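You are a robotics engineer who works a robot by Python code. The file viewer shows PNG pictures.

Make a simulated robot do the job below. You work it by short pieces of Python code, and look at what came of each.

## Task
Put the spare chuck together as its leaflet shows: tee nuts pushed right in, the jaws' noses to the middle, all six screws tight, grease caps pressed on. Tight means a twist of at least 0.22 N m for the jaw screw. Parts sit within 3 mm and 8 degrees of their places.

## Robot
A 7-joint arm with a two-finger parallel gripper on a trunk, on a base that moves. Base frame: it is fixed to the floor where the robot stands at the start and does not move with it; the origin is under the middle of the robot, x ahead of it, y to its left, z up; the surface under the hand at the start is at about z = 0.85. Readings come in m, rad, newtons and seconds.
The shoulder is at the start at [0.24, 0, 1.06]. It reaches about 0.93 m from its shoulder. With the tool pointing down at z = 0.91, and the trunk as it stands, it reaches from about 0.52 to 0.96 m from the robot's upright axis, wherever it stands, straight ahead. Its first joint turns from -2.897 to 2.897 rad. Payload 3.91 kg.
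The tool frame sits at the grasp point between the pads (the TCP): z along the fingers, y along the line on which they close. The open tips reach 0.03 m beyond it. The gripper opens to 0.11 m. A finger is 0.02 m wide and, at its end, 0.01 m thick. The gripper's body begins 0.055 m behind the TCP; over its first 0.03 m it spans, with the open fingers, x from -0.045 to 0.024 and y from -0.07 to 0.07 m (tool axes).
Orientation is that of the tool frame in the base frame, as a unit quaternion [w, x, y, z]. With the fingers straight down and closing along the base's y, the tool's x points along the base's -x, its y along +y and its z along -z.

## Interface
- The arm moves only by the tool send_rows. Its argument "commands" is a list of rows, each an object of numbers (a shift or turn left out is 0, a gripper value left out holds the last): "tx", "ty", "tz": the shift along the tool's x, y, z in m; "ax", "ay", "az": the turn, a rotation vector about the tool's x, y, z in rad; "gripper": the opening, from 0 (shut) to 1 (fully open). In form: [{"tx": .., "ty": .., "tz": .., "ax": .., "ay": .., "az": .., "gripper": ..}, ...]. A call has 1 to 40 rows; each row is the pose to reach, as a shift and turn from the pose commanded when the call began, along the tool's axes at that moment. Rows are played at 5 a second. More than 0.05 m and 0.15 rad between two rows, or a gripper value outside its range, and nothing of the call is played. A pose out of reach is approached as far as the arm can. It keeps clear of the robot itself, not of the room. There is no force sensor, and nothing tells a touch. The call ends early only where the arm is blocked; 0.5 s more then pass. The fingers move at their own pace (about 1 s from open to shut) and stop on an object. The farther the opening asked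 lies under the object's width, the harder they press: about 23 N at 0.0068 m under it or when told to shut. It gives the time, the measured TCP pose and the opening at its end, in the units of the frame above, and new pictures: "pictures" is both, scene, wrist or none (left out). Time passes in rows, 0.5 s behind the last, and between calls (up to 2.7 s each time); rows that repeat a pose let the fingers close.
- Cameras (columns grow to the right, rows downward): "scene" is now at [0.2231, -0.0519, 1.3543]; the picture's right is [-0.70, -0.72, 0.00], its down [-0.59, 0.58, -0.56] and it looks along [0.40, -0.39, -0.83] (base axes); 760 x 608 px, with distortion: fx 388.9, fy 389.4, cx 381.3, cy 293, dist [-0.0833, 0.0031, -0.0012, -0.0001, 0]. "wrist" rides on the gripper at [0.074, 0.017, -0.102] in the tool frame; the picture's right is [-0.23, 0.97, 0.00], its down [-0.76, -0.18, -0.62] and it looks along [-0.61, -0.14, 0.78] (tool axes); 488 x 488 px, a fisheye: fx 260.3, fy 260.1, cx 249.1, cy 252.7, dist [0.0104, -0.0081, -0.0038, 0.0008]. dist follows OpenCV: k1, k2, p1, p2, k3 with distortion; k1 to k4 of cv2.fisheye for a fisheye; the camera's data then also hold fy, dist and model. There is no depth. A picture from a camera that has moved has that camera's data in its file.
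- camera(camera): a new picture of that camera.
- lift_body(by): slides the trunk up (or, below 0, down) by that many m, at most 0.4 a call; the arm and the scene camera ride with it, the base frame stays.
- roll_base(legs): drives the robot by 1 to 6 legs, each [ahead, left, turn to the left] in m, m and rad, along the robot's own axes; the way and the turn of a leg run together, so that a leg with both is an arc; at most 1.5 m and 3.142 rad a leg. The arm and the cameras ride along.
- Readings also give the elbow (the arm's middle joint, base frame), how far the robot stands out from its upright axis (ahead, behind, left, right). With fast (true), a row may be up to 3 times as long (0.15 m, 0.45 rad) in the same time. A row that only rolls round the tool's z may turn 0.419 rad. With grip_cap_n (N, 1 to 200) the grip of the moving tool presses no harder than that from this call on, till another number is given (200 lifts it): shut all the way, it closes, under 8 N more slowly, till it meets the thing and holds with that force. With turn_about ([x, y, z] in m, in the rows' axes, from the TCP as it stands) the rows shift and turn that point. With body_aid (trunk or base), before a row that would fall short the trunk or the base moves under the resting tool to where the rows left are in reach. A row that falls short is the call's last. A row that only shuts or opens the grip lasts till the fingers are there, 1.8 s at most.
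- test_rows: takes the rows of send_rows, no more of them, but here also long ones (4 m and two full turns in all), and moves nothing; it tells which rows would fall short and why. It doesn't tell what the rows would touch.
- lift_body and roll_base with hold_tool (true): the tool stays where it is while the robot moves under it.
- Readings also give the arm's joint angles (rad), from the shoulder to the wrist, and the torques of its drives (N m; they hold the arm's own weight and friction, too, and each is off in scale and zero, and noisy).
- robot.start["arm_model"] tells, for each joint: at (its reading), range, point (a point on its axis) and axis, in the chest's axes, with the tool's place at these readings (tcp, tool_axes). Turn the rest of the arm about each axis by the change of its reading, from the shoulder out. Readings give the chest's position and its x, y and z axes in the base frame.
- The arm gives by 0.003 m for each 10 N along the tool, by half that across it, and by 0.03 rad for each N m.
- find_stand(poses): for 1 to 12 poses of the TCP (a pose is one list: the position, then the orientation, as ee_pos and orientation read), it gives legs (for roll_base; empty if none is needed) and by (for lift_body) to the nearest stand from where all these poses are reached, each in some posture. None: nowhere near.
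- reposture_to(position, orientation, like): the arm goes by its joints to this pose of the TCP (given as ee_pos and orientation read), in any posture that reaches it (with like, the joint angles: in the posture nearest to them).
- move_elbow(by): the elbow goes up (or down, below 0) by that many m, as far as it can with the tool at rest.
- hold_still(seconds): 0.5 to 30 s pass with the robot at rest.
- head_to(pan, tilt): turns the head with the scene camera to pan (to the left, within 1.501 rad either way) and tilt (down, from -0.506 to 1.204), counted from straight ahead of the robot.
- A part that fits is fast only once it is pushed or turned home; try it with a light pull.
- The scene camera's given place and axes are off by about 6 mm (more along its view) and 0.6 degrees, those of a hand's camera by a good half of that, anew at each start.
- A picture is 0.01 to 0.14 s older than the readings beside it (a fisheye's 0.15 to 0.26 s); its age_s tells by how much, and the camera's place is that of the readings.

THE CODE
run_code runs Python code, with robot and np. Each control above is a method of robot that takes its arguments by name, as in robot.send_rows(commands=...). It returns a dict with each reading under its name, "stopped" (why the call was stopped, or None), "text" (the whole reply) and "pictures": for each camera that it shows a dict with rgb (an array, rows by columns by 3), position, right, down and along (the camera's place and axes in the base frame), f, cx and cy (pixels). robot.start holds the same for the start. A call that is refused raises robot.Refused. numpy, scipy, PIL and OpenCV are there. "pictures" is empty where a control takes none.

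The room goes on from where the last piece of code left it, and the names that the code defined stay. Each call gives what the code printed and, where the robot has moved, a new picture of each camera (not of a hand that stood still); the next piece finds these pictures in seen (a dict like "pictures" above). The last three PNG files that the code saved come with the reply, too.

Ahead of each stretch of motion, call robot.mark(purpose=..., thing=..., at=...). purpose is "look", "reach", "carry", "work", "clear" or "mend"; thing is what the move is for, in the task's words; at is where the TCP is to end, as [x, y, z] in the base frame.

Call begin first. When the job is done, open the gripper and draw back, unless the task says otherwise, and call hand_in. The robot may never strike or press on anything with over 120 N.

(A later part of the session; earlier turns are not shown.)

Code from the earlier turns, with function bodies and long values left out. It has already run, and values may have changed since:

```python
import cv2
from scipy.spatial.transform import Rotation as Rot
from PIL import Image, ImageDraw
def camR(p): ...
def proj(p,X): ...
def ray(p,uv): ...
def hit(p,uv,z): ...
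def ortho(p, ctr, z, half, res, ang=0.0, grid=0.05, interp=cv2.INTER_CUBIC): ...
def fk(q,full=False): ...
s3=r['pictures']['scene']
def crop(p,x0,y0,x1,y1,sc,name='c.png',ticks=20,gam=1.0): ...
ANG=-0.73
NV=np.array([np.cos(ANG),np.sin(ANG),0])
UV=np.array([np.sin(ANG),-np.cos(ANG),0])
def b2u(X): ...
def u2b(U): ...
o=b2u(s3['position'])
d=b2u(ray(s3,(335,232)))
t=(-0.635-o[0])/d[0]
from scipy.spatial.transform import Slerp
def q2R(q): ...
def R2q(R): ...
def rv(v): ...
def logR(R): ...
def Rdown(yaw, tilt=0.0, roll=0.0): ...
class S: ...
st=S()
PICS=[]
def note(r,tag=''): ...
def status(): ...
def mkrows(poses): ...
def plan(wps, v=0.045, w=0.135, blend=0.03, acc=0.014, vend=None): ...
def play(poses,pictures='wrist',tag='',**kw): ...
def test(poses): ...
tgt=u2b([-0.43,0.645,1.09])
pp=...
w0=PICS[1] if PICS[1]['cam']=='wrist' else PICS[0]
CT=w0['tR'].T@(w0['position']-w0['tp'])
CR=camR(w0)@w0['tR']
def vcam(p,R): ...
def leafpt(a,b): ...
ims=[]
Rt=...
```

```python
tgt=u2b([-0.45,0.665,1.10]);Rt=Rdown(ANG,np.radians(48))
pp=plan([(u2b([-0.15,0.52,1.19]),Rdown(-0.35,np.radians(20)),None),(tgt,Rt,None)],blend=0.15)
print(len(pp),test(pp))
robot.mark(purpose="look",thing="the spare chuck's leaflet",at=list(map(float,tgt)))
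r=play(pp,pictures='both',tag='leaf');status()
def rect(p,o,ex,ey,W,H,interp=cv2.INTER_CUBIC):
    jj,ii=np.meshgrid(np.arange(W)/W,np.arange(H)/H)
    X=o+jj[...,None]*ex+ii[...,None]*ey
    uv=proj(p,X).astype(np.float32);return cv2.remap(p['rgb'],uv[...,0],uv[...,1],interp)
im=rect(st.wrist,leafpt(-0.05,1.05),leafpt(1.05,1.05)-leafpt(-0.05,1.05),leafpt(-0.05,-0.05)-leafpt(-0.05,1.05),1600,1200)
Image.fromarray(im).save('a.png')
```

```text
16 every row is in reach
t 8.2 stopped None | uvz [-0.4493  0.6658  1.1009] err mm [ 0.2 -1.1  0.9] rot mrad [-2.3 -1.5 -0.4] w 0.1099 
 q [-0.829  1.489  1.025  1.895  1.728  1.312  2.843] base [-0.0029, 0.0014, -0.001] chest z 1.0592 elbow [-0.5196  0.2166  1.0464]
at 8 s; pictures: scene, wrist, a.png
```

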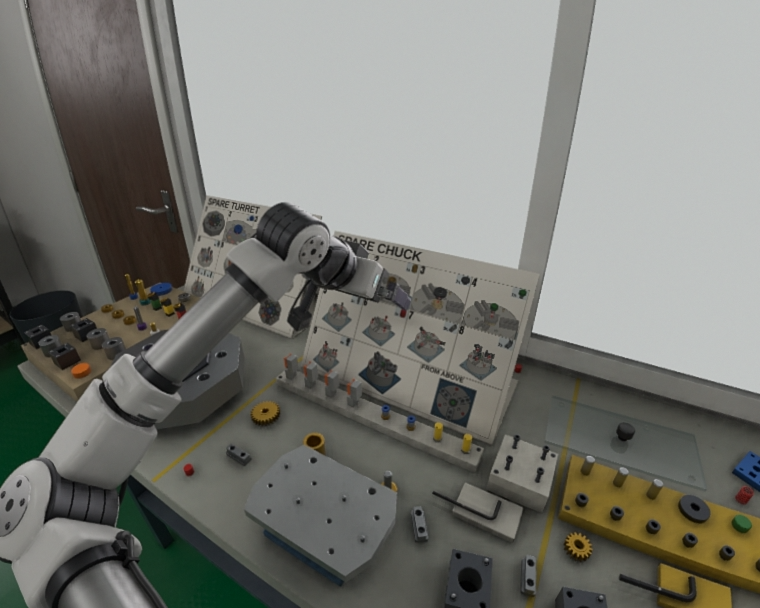

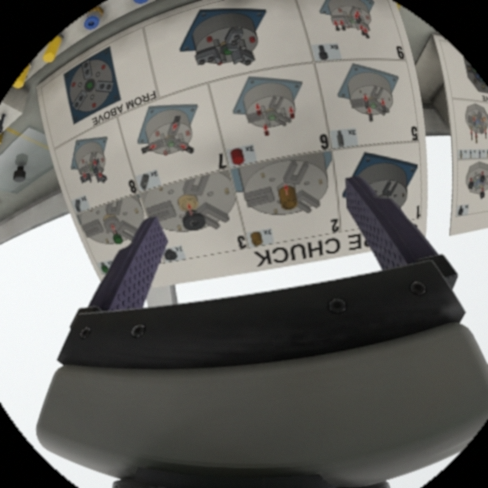

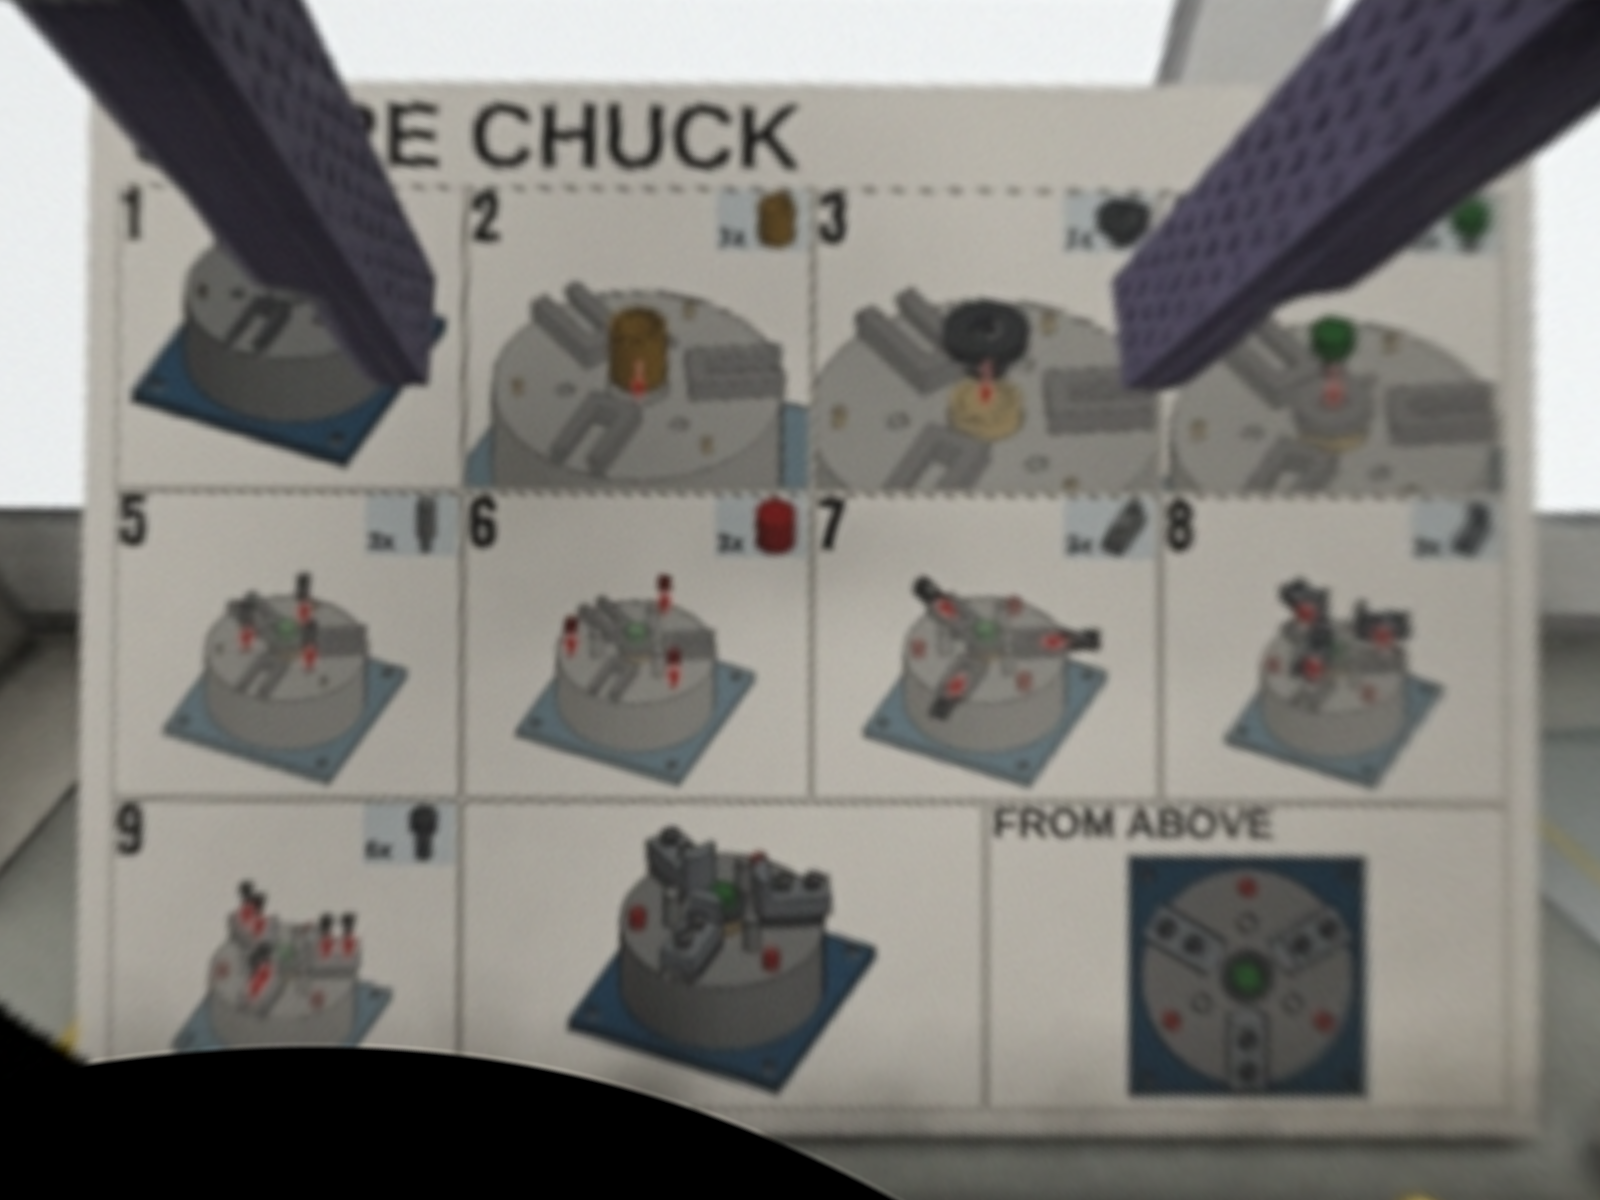

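```python
L0=st.wrist
r=robot.camera(camera='wrist');print(list(r.keys()))
a=r['pictures']['wrist']['rgb'].astype(float);print(np.abs(a-L0['rgb']).mean(), r['pictures']['wrist']['position'],L0['position'])
def avgpic(cam='wrist',n=4):
    acc=0
    for i in range(n):
        r=robot.camera(camera=cam);acc=acc+r['pictures'][cam]['rgb'].astype(np.float32)
    p=dict(getattr(st,cam));p.update({k:v for k,v in r['pictures'][cam].items() if k!='rgb'});p['f32']=acc/n;p['rgb']=np.clip(acc/n+0.5,0,255).astype(np.uint8);return p
def sharpen(img,sig=0.9,it=12):
    f=img.astype(np.float32)+1;e=f.copy()
    for i in range(it):
        e*=cv2.GaussianBlur(f/(cv2.GaussianBlur(e,(0,0),sig)+1e-3),(0,0),sig)
    return np.clip(e-1,0,255).astype(np.uint8)
L1=avgpic('wrist',6);L2=dict(L1);L2['rgb']=sharpen(L1['f32'],0.9,25)
def lf(p,x0,y0,x1,y1,sc):
    A=lambda x,y: leafpt(-0.05+1.1*x/1600,1.05-1.1*y/1200)
    return rect(p,A(x0,y0),A(x1,y0)-A(x0,y0),A(x0,y1)-A(x0,y0),int((x1-x0)*sc),int((y1-y0)*sc),cv2.INTER_LANCZOS4)
Image.fromarray(lf(L2,450,490,1520,1110,1.6)).save('a.png')
Image.fromarray(lf(L2,100,180,1170,800,1.6)).save('b.png')
```

```text
['stopped', 'text', 'taken', 'pictures']
6.020701760279494 [ 0.7154 -0.0123  1.112 ] [ 0.7154 -0.0123  1.112 ]
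at 8 s; pictures: a.png, b.png
```

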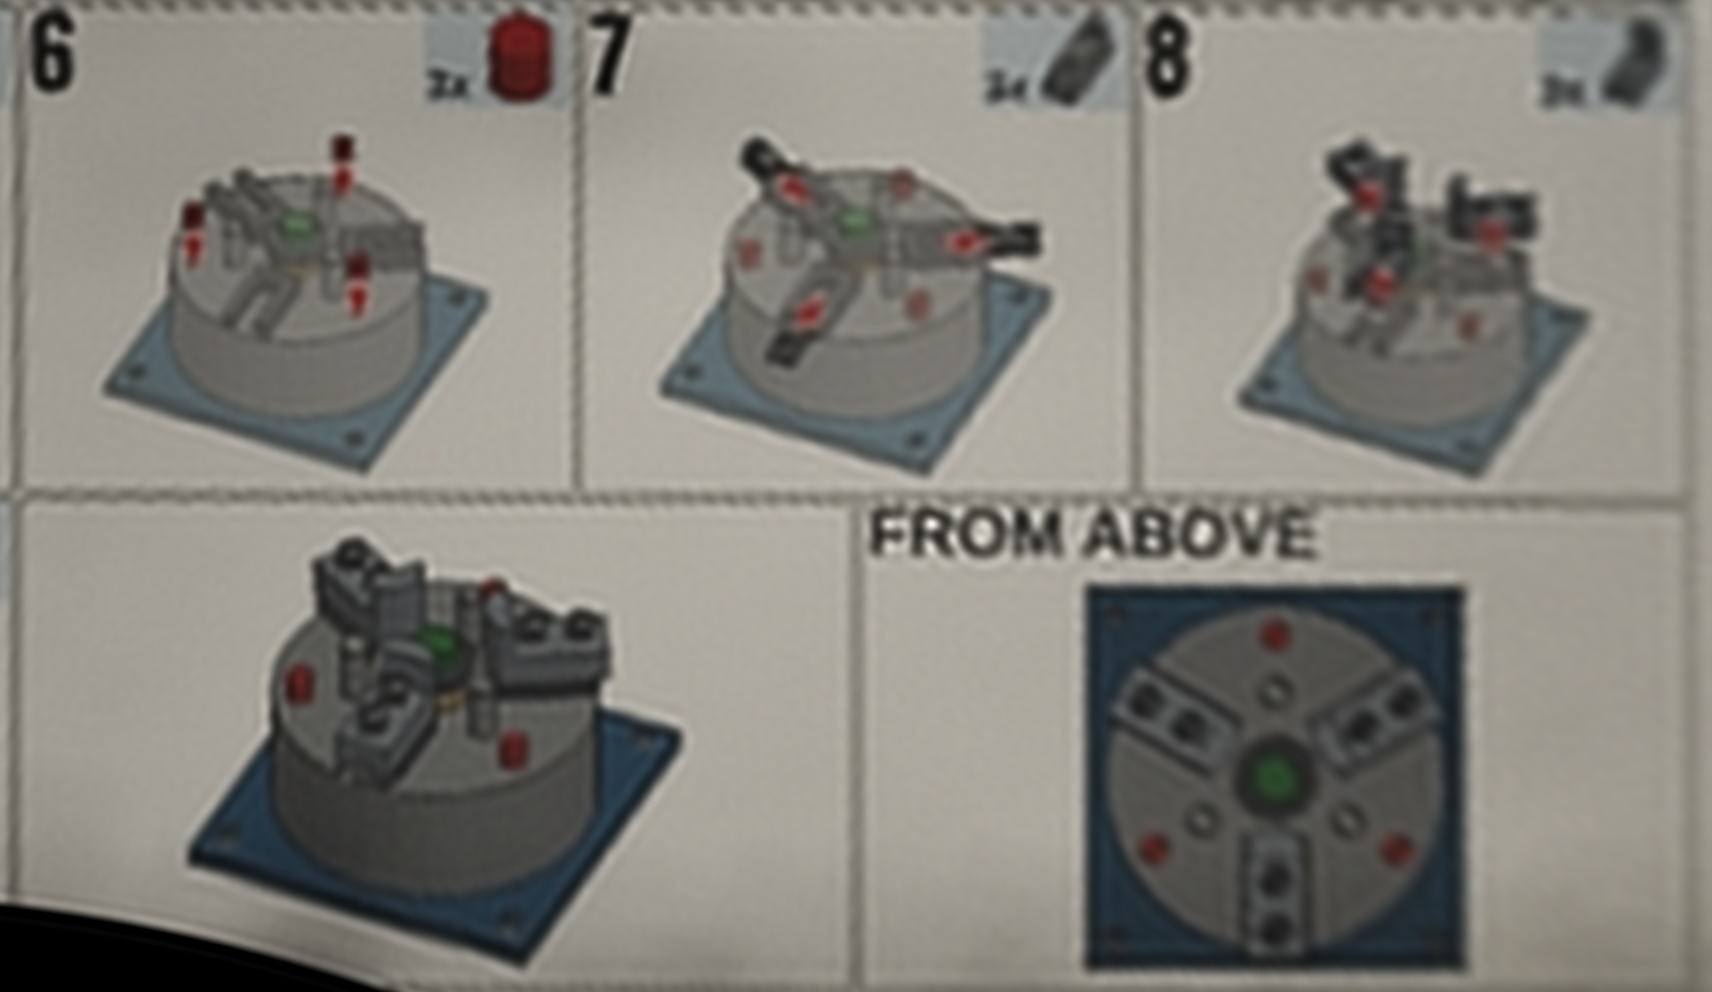

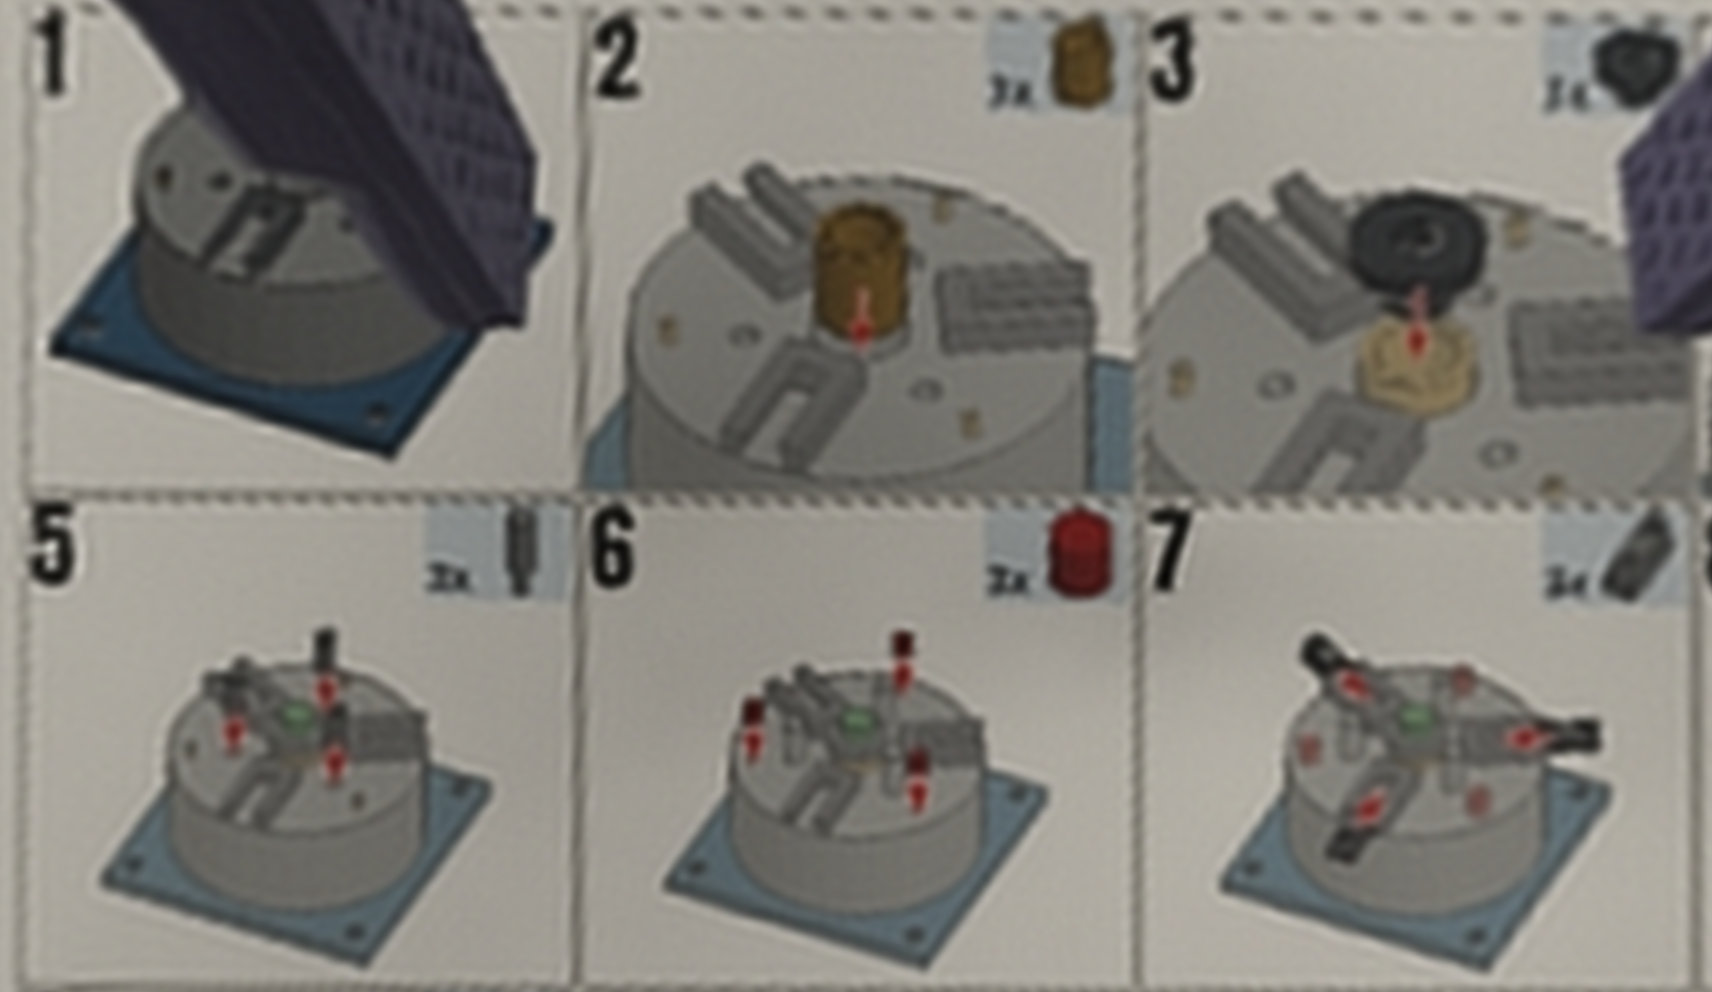

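```python
S4=avgpic('scene',4)
def omap(p,u0,u1,v0,v1,z,res,name='o.png',step=0.05,gam=1.0,marks=()):
    c=u2b([(u0+u1)/2,(v0+v1)/2,z]);a=ortho(p,c,z,((u1-u0)/2,(v1-v0)/2),res,ANG)
    if gam!=1.0: a=(255*(a/255.)**gam).astype(np.uint8)
    im=Image.fromarray(a);d=ImageDraw.Draw(im);H=a.shape[0];W=a.shape[1]
    for u in np.arange(np.ceil(u0/step)*step,u1,step):
        x=(u-u0)/res;d.line([(x,0),(x,8)],fill=(255,255,0));d.text((x+2,8),'%.3f'%u,fill=(255,255,0))
    for v in np.arange(np.ceil(v0/step)*step,v1,step):
        y=(v1-v)/res;d.line([(0,y),(8,y)],fill=(255,255,0));d.text((10,y-5),'%.3f'%v,fill=(255,255,0))
    for m in marks:
        x=(m[0]-u0)/res;y=(v1-m[1])/res
        if len(m)>2: rr=m[2]/res;d.ellipse([x-rr,y-rr,x+rr,y+rr],outline=(0,255,255))
        else: d.line([(x-5,y),(x+5,y)],fill=(0,255,255));d.line([(x,y-5),(x,y+5)],fill=(0,255,255))
    if name: im.save(name)
    return im
omap(S4,-0.75,0.25,0.3,0.95,0.85,0.0006)
crop(S4,280,410,460,560,7,'a.png',10)
```

```text
at 8 s; pictures: o.png, a.png
```

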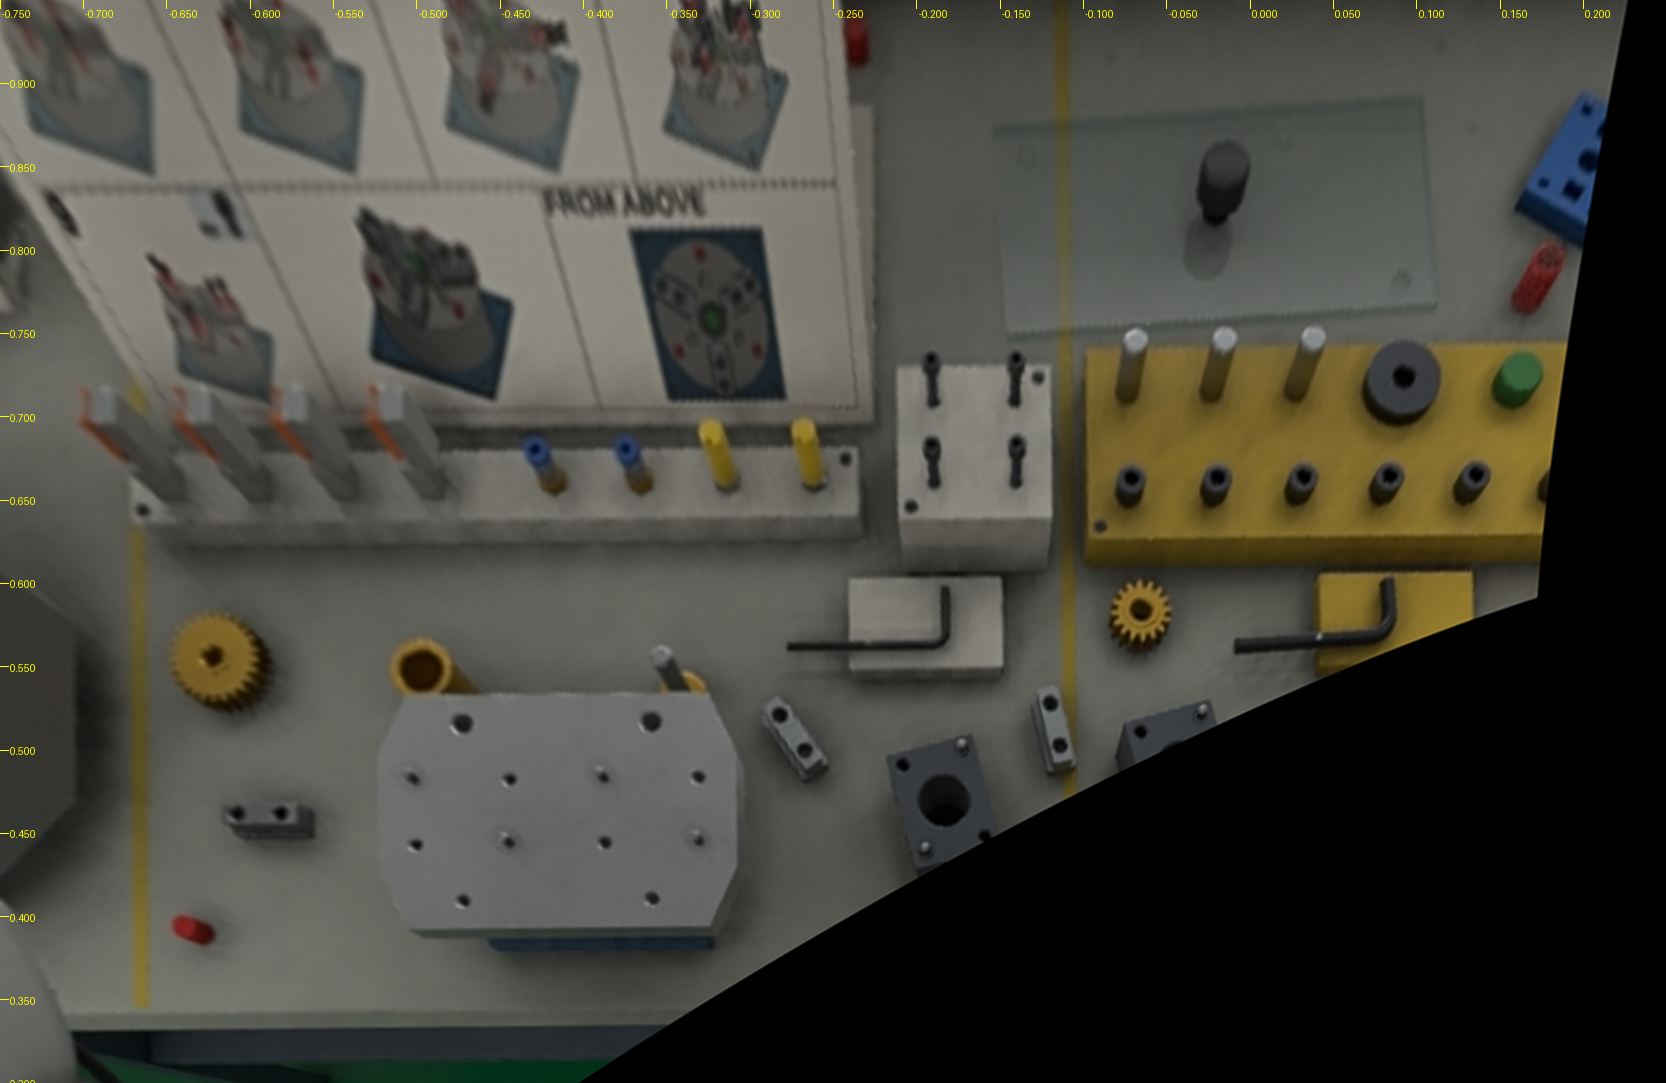

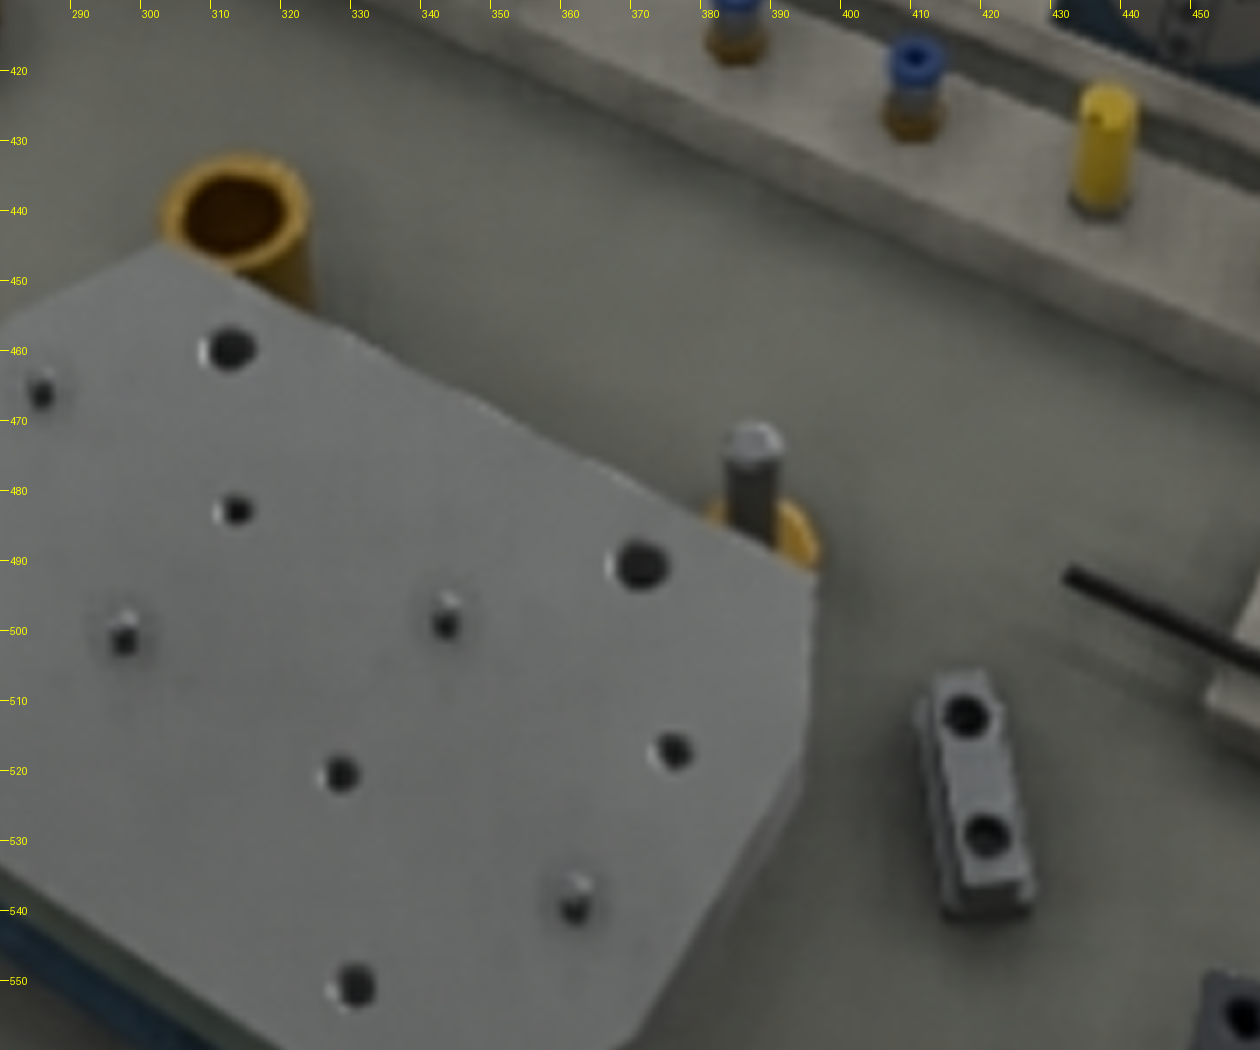

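```python
for z in (0.88,0.89,0.90): print(b2u(hit(S4,(313.5,440.5),z)))
RD=Rdown(ANG)
tgt=u2b([-0.47,0.525,1.03])
pp=plan([(tgt,RD,0.65)])
print(len(pp),test(pp))
robot.mark(purpose="reach",thing="brass bush",at=list(map(float,u2b([-0.47,0.525,0.905]))))
r=play(pp,pictures='wrist',tag='bush_hi');status()
```

```text
[-0.4786  0.5297  0.88  ]
[-0.4725  0.5235  0.89  ]
[-0.4663  0.5173  0.9   ]
9 every row is in reach
t 10.7 stopped None | uvz [-0.4716  0.5252  1.0324] err mm [1.3 1.1 2.4] rot mrad [-0.7 -1.9 -2.1] w 0.076 
 q [-0.935  1.77   1.26   1.819  1.295  1.813  2.927] base [-0.0029, 0.0014, -0.001] chest z 1.06 elbow [-0.5114  0.1781  1.1399]
at 11 s; pictures: scene, wrist
```

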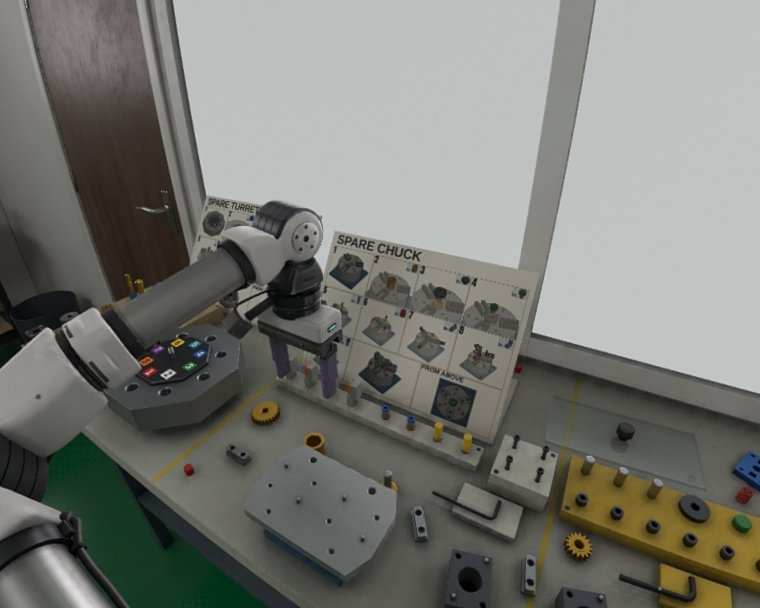

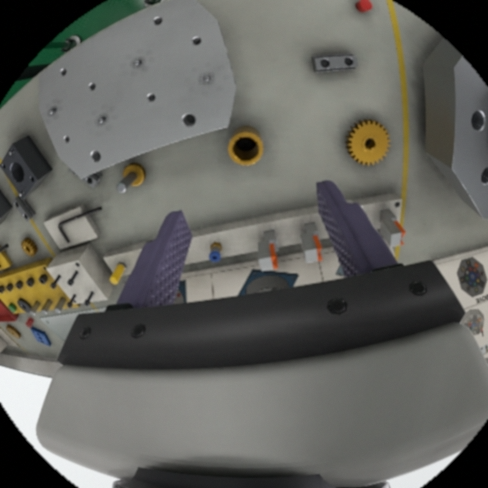

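```python
def tri(obs):
    A=np.zeros((3,3));b=np.zeros(3)
    for p,uv in obs:
        d=ray(p,uv);M=np.eye(3)-np.outer(d,d);A+=M;b+=M@p['position']
    X=np.linalg.solve(A,b);return X,[np.round(proj(p,X)-np.array(uv),1) for p,uv in obs]
W1=avgpic('wrist',3);W1['cp']=st.p.copy();W1['cR']=st.R.copy()
crop(W1,40,0,400,200,4.5,'a.png',10)
```

```text
at 11 s; pictures: a.png
```

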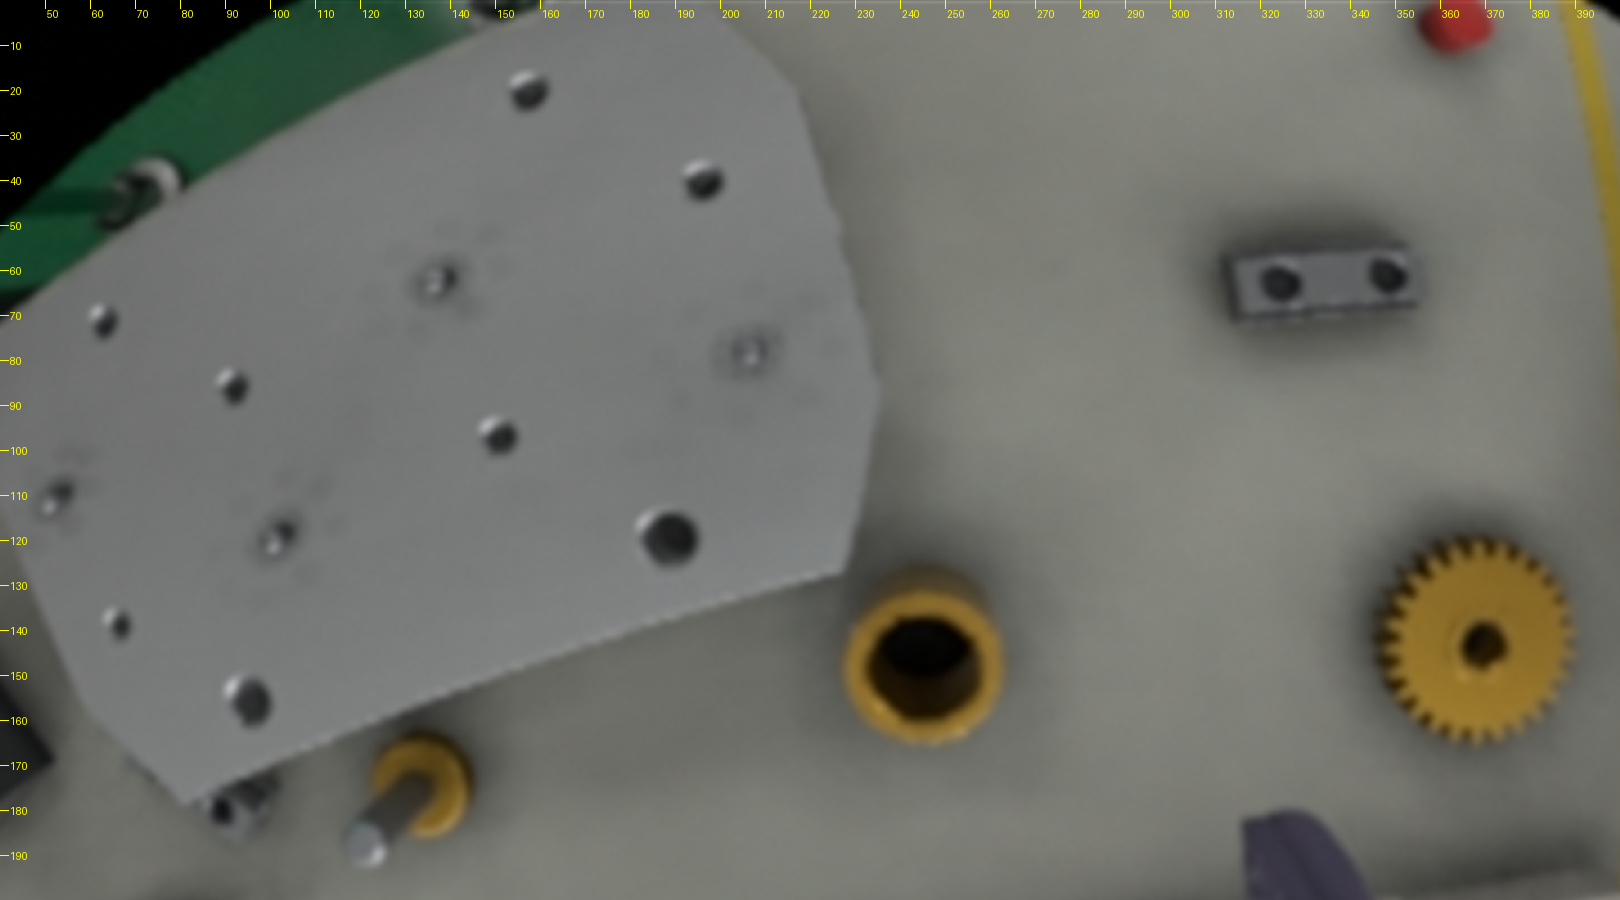

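```python
cor=dict(bush=((313.6,440.4),(245.1,148.2)),h1=((312.6,459.9),(188.2,119.5)),h2=((371.1,490.7),(95.1,155.6)),h3=((313.6,483.0),(150.7,96.7)),h4=((376,517.3),(66,138.7)),h5=((328.3,520.4),(91.6,85.8)),h6=((330.4,550.9),(62.9,71.3)),shaft=((387.9,473.1),(121.3,188)),corner=((302.5,444.5),(227.5,127)),gear=((264.5,410.5),(369.5,143.2)))
for k,(a,b) in cor.items():
    X,e=tri([(S4,a),(W1,b)]);print(k,b2u(X),e)
omap(W1,-0.68,-0.3,0.36,0.66,0.85,0.0003)
```

```text
bush [-0.4674  0.5168  0.8989] [array([-0.7,  0.5]), array([-0.3,  1.4])]
h1 [-0.4315  0.4737  0.9232] [array([-0.6,  0.3]), array([-0.3,  1.1])]
h2 [-0.3344  0.4746  0.9215] [array([-1.1,  1. ]), array([-0.2,  2. ])]
h3 [-0.4074  0.445   0.9221] [array([-0.8,  0.5]), array([-0.4,  1.4])]
h4 [-0.3099  0.446   0.9209] [array([-1.3,  1.1]), array([-0.3,  2.2])]
h5 [-0.3588  0.4126  0.9211] [array([-1.1,  0.6]), array([-0.4,  1.6])]
h6 [-0.3345  0.3836  0.9202] [array([-1.2,  0.6]), array([-0.4,  1.6])]
shaft [-0.3345  0.5199  0.9044] [array([-1.2,  1.3]), array([-0.1,  2.4])]
corner [-0.4608  0.4877  0.9243] [array([-0.,  0.]), array([-0.,  0.])]
gear [-0.5949  0.5362  0.8817] [array([ 0.4, -0.1]), array([ 0.3, -0.6])]
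at 11 s; pictures: o.png
```

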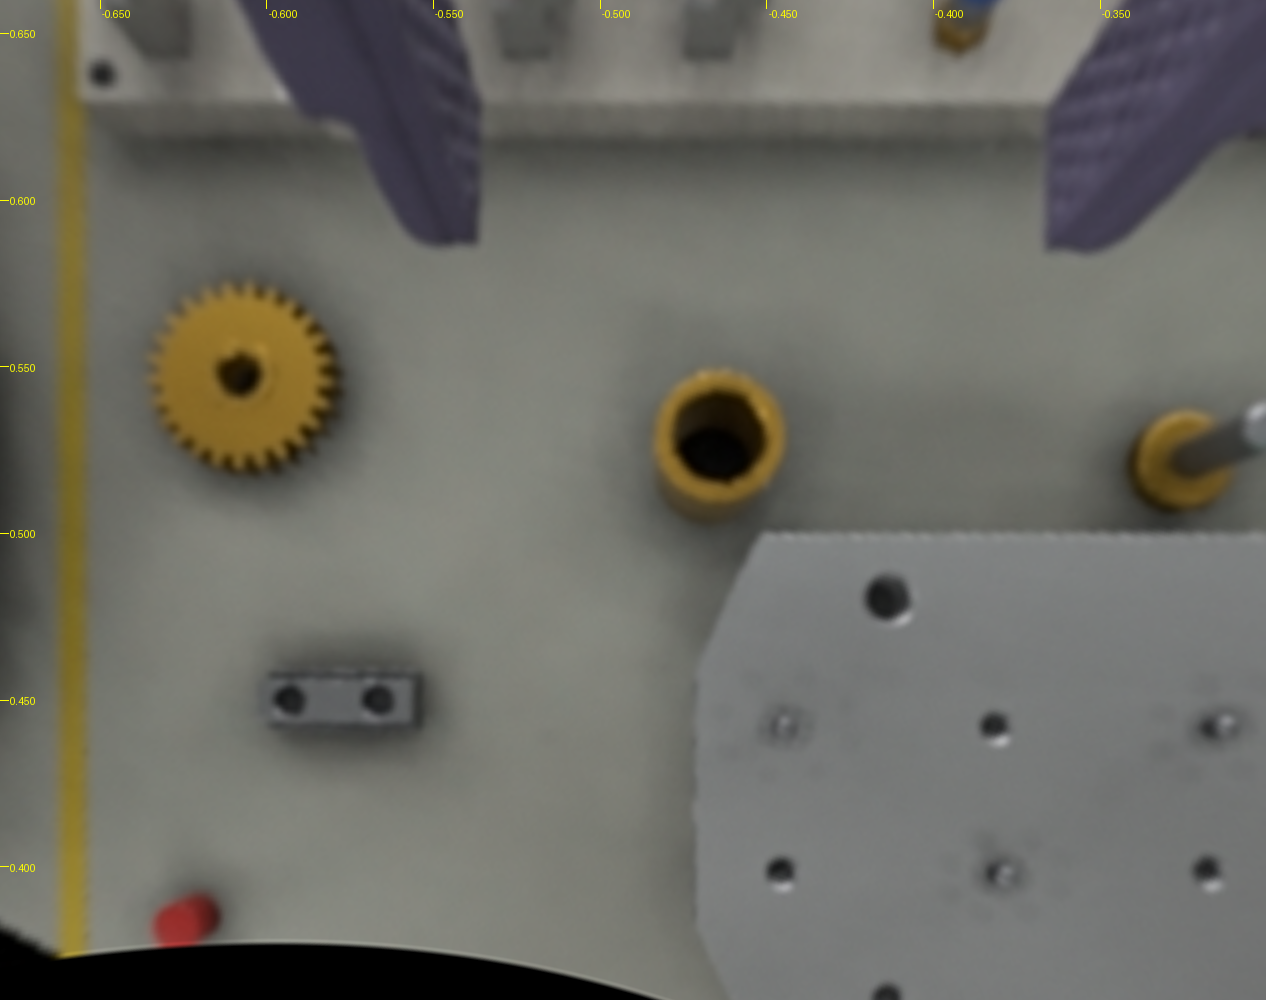

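```python
# nominal hand-eye (from the given data)
Rs=[camR(p)@p['tR'] for p in PICS if p['cam']=='wrist'];Ts=[p['tR'].T@(p['position']-p['tp']) for p in PICS if p['cam']=='wrist']
for R_,T_ in zip(Rs,Ts): print(T_,R_.ravel())
def toolcam(T=None,R=None):
    c={k:w0[k] for k in ('f','fy','cx','cy','dist','model')};c['position']=CT if T is None else T;c['right'],c['down'],c['along']=CR if R is None else R;return c
def overlay(p,cam,polys,box,sc,name='a.png',gam=1.0,ticks=10,col=(0,255,0)):
    im=crop(p,*box,sc,None,ticks,gam);d=ImageDraw.Draw(im)
    x0,y0=int(round(box[0])),int(round(box[1]))
    for P in polys:
        c=col
        if isinstance(P,tuple): P,c=P
        uv=(proj(cam,np.atleast_2d(P))-[x0,y0])*sc
        if len(uv)==1: x,y=uv[0];d.line([(x-4,y),(x+4,y)],fill=c);d.line([(x,y-4),(x,y+4)],fill=c)
        else: d.line([tuple(q) for q in uv],fill=c)
    if name: im.save(name)
    return im
def seg(a,b,n=12): return np.linspace(np.array(a,float),np.array(b,float),n)
def fing(w): 
    o=[]
    for s in (-1,1):
        y=s*w/2;o.append(np.vstack([seg([0.01,y,-0.03],[0.01,y,0.03]),seg([0.01,y,0.03],[-0.01,y,0.03]),seg([-0.01,y,0.03],[-0.01,y,-0.03])]));o.append(seg([0.01,y,0.03],[0.01,y+s*0.01,0.03]))
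    return o
a=overlay(W1,toolcam(),fing(0.076),(110,170,390,310),5.5,None,0.7)
b=overlay(L1,toolcam(),fing(0.11),(100,165,400,315),5.13,None,0.7)
im=Image.new('RGB',(a.width,a.height+b.height));im.paste(a,(0,0));im.paste(b,(0,a.height));im.save('a.png')
```

```text
[ 0.073   0.0185 -0.1021] [-0.23    0.9732 -0.0014 -0.7616 -0.1809 -0.6223 -0.6058 -0.142   0.7828]
[ 0.0748  0.0185 -0.1002] [-0.2274  0.9738  0.0023 -0.7625 -0.1766 -0.6224 -0.6057 -0.1433  0.7827]
[ 0.0732  0.0148 -0.1022] [-0.2293  0.9734 -0.0003 -0.7608 -0.1794 -0.6237 -0.6071 -0.1428  0.7817]
at 11 s; pictures: a.png
```

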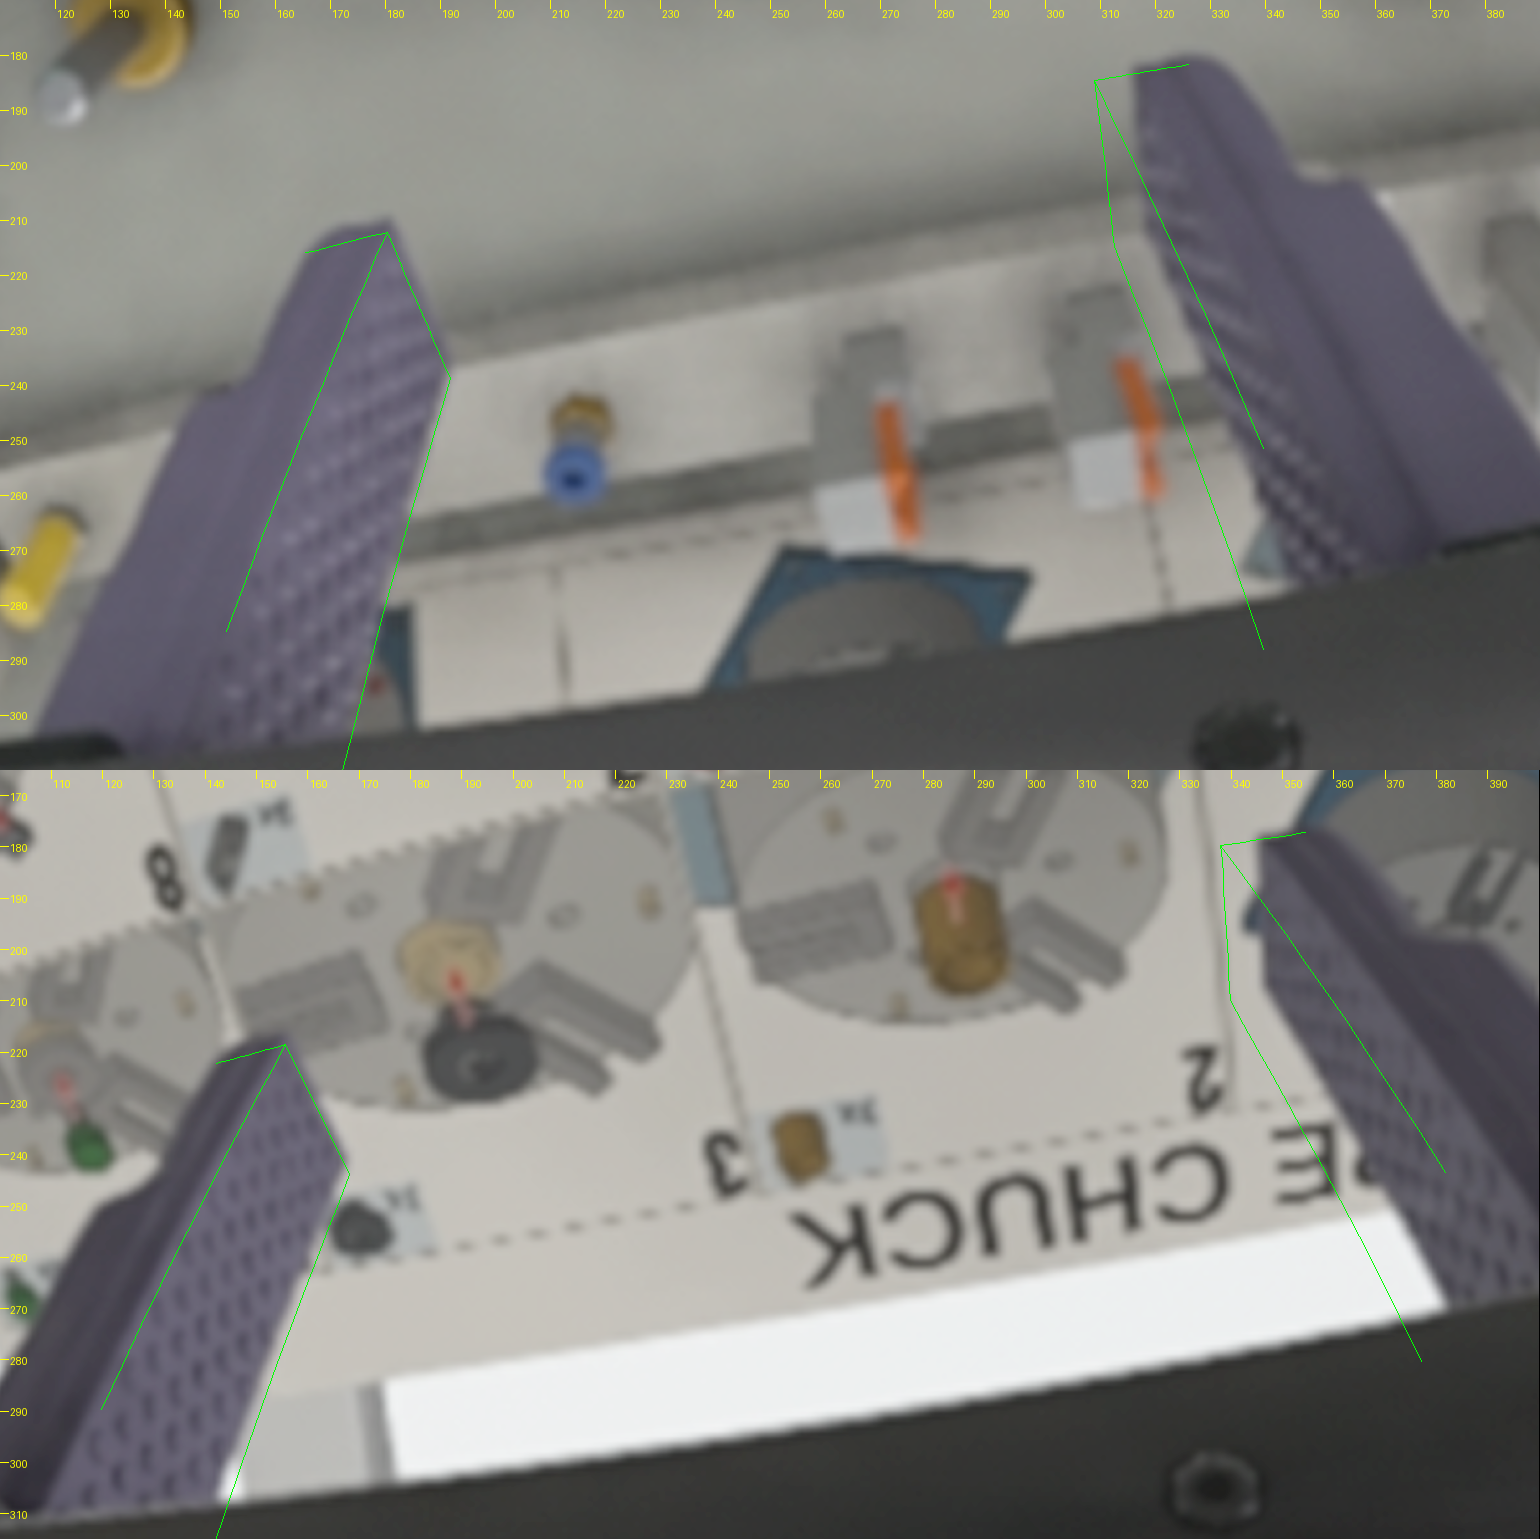

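```python
def keep(name,cam='wrist',n=3):
    p=avgpic(cam,n);p['cp']=st.p.copy();p['cR']=st.R.copy();p['name']=name;p['g']=st.g;V[name]=p;return p
V={}
w0['cp']=np.array(robot.start['ee_pos']);w0['cR']=q2R(robot.start['orientation']);w0['name']='w0';V['w0']=w0
L1['cp']=u2b([-0.45,0.665,1.10]);L1['cR']=Rdown(ANG,np.radians(48));L1['name']='L1';V['L1']=L1
W1['name']='W1';V['W1']=W1
tgt=u2b([-0.4655,0.517,0.952])
r=play(plan([(tgt,RD,0.48)]),tag='bush_lo');status()
W2=keep('W2')
for p in V.values():
    print(p['name'],'cam in cmd',p['cR'].T@(p['position']-p['cp']),logR((camR(p)@p['cR']).T@CR)*1e3,'| cam in meas',p['tR'].T@(p['position']-p['tp']),logR((camR(p)@p['tR']).T@CR)*1e3)
    P,A=fk(p['q']);u,_,vt=np.linalg.svd(A);A=u@vt;P=P+[0.1397,0.0004,1.0597];print('    cam in fk',A.T@(p['position']-P),logR((camR(p)@A).T@CR)*1e3)
```

```text
t 12.0 stopped None | uvz [-0.4657  0.518   0.9537] err mm [ 0.9 -0.5  1.7] rot mrad [ 1.9 -0.7 -2.1] w 0.053 
 q [-0.976  1.667  1.375  1.93   1.412  1.717  2.897] base [-0.0029, 0.0014, -0.001] chest z 1.06 elbow [-0.5173  0.1627  1.103 ]
w0 cam in cmd [ 0.073   0.0185 -0.1021] [0. 0. 0.] | cam in meas [ 0.073   0.0185 -0.1021] [0. 0. 0.]
    cam in fk [ 0.0729  0.017  -0.101 ] [-0.8247  0.0916 -3.7206]
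L1 cam in cmd [ 0.0739  0.0179 -0.1   ] [ 4.4519 -1.9827 -2.9021] | cam in meas [ 0.0748  0.0185 -0.1002] [ 3.7082  0.6563 -2.6797]
    cam in fk [ 0.0747  0.0173 -0.1002] [ 3.1831 -0.3539 -5.114 ]
W1 cam in cmd [ 0.0731  0.0165 -0.1045] [ 0.798  -3.357   1.2907] | cam in meas [ 0.0732  0.0148 -0.1022] [ 1.5094 -1.4906 -0.762 ]
    cam in fk [ 0.0732  0.016  -0.1016] [ 1.6584 -0.8938 -3.25  ]
W2 cam in cmd [ 0.0722  0.0187 -0.1026] [-0.1604 -0.6198 -1.0099] | cam in meas [ 0.0733  0.0185 -0.1008] [ 1.707  -1.3324 -3.0614]
    cam in fk [ 0.0729  0.0173 -0.0999] [ 1.0426  1.6202 -1.453 ]
at 12 s; pictures: scene, wrist
```

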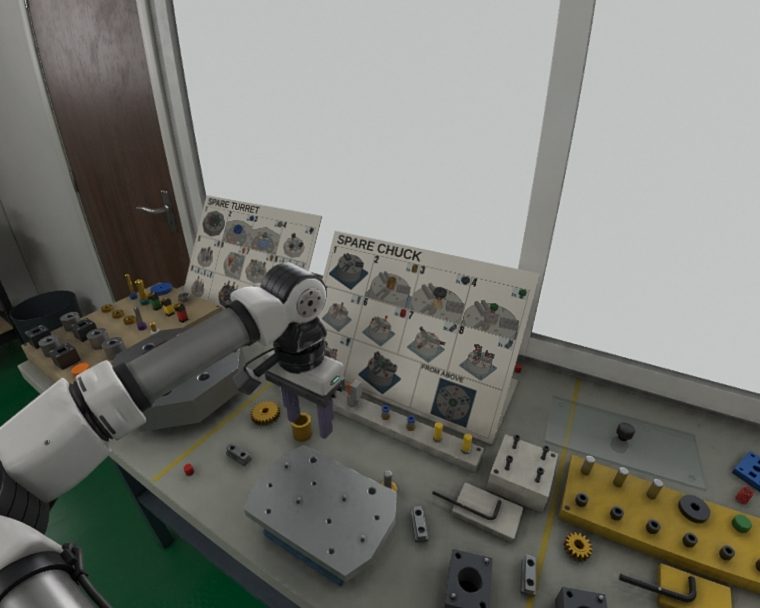

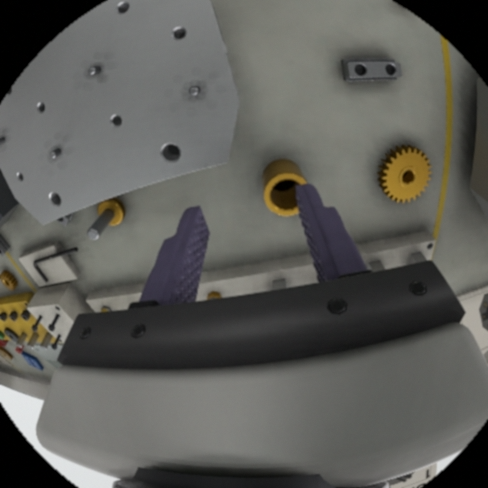

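```python
S5=keep('S5','scene',3)
a=crop(W2,220,140,340,240,7,None,10,0.8);b=crop(S5,270,390,350,460,10,None,10,0.8)
im=Image.new('RGB',(a.width+b.width,a.height));im.paste(a,(0,0));im.paste(b,(a.width,0));im.save('a.png')
```

```text
at 12 s; pictures: a.png
```

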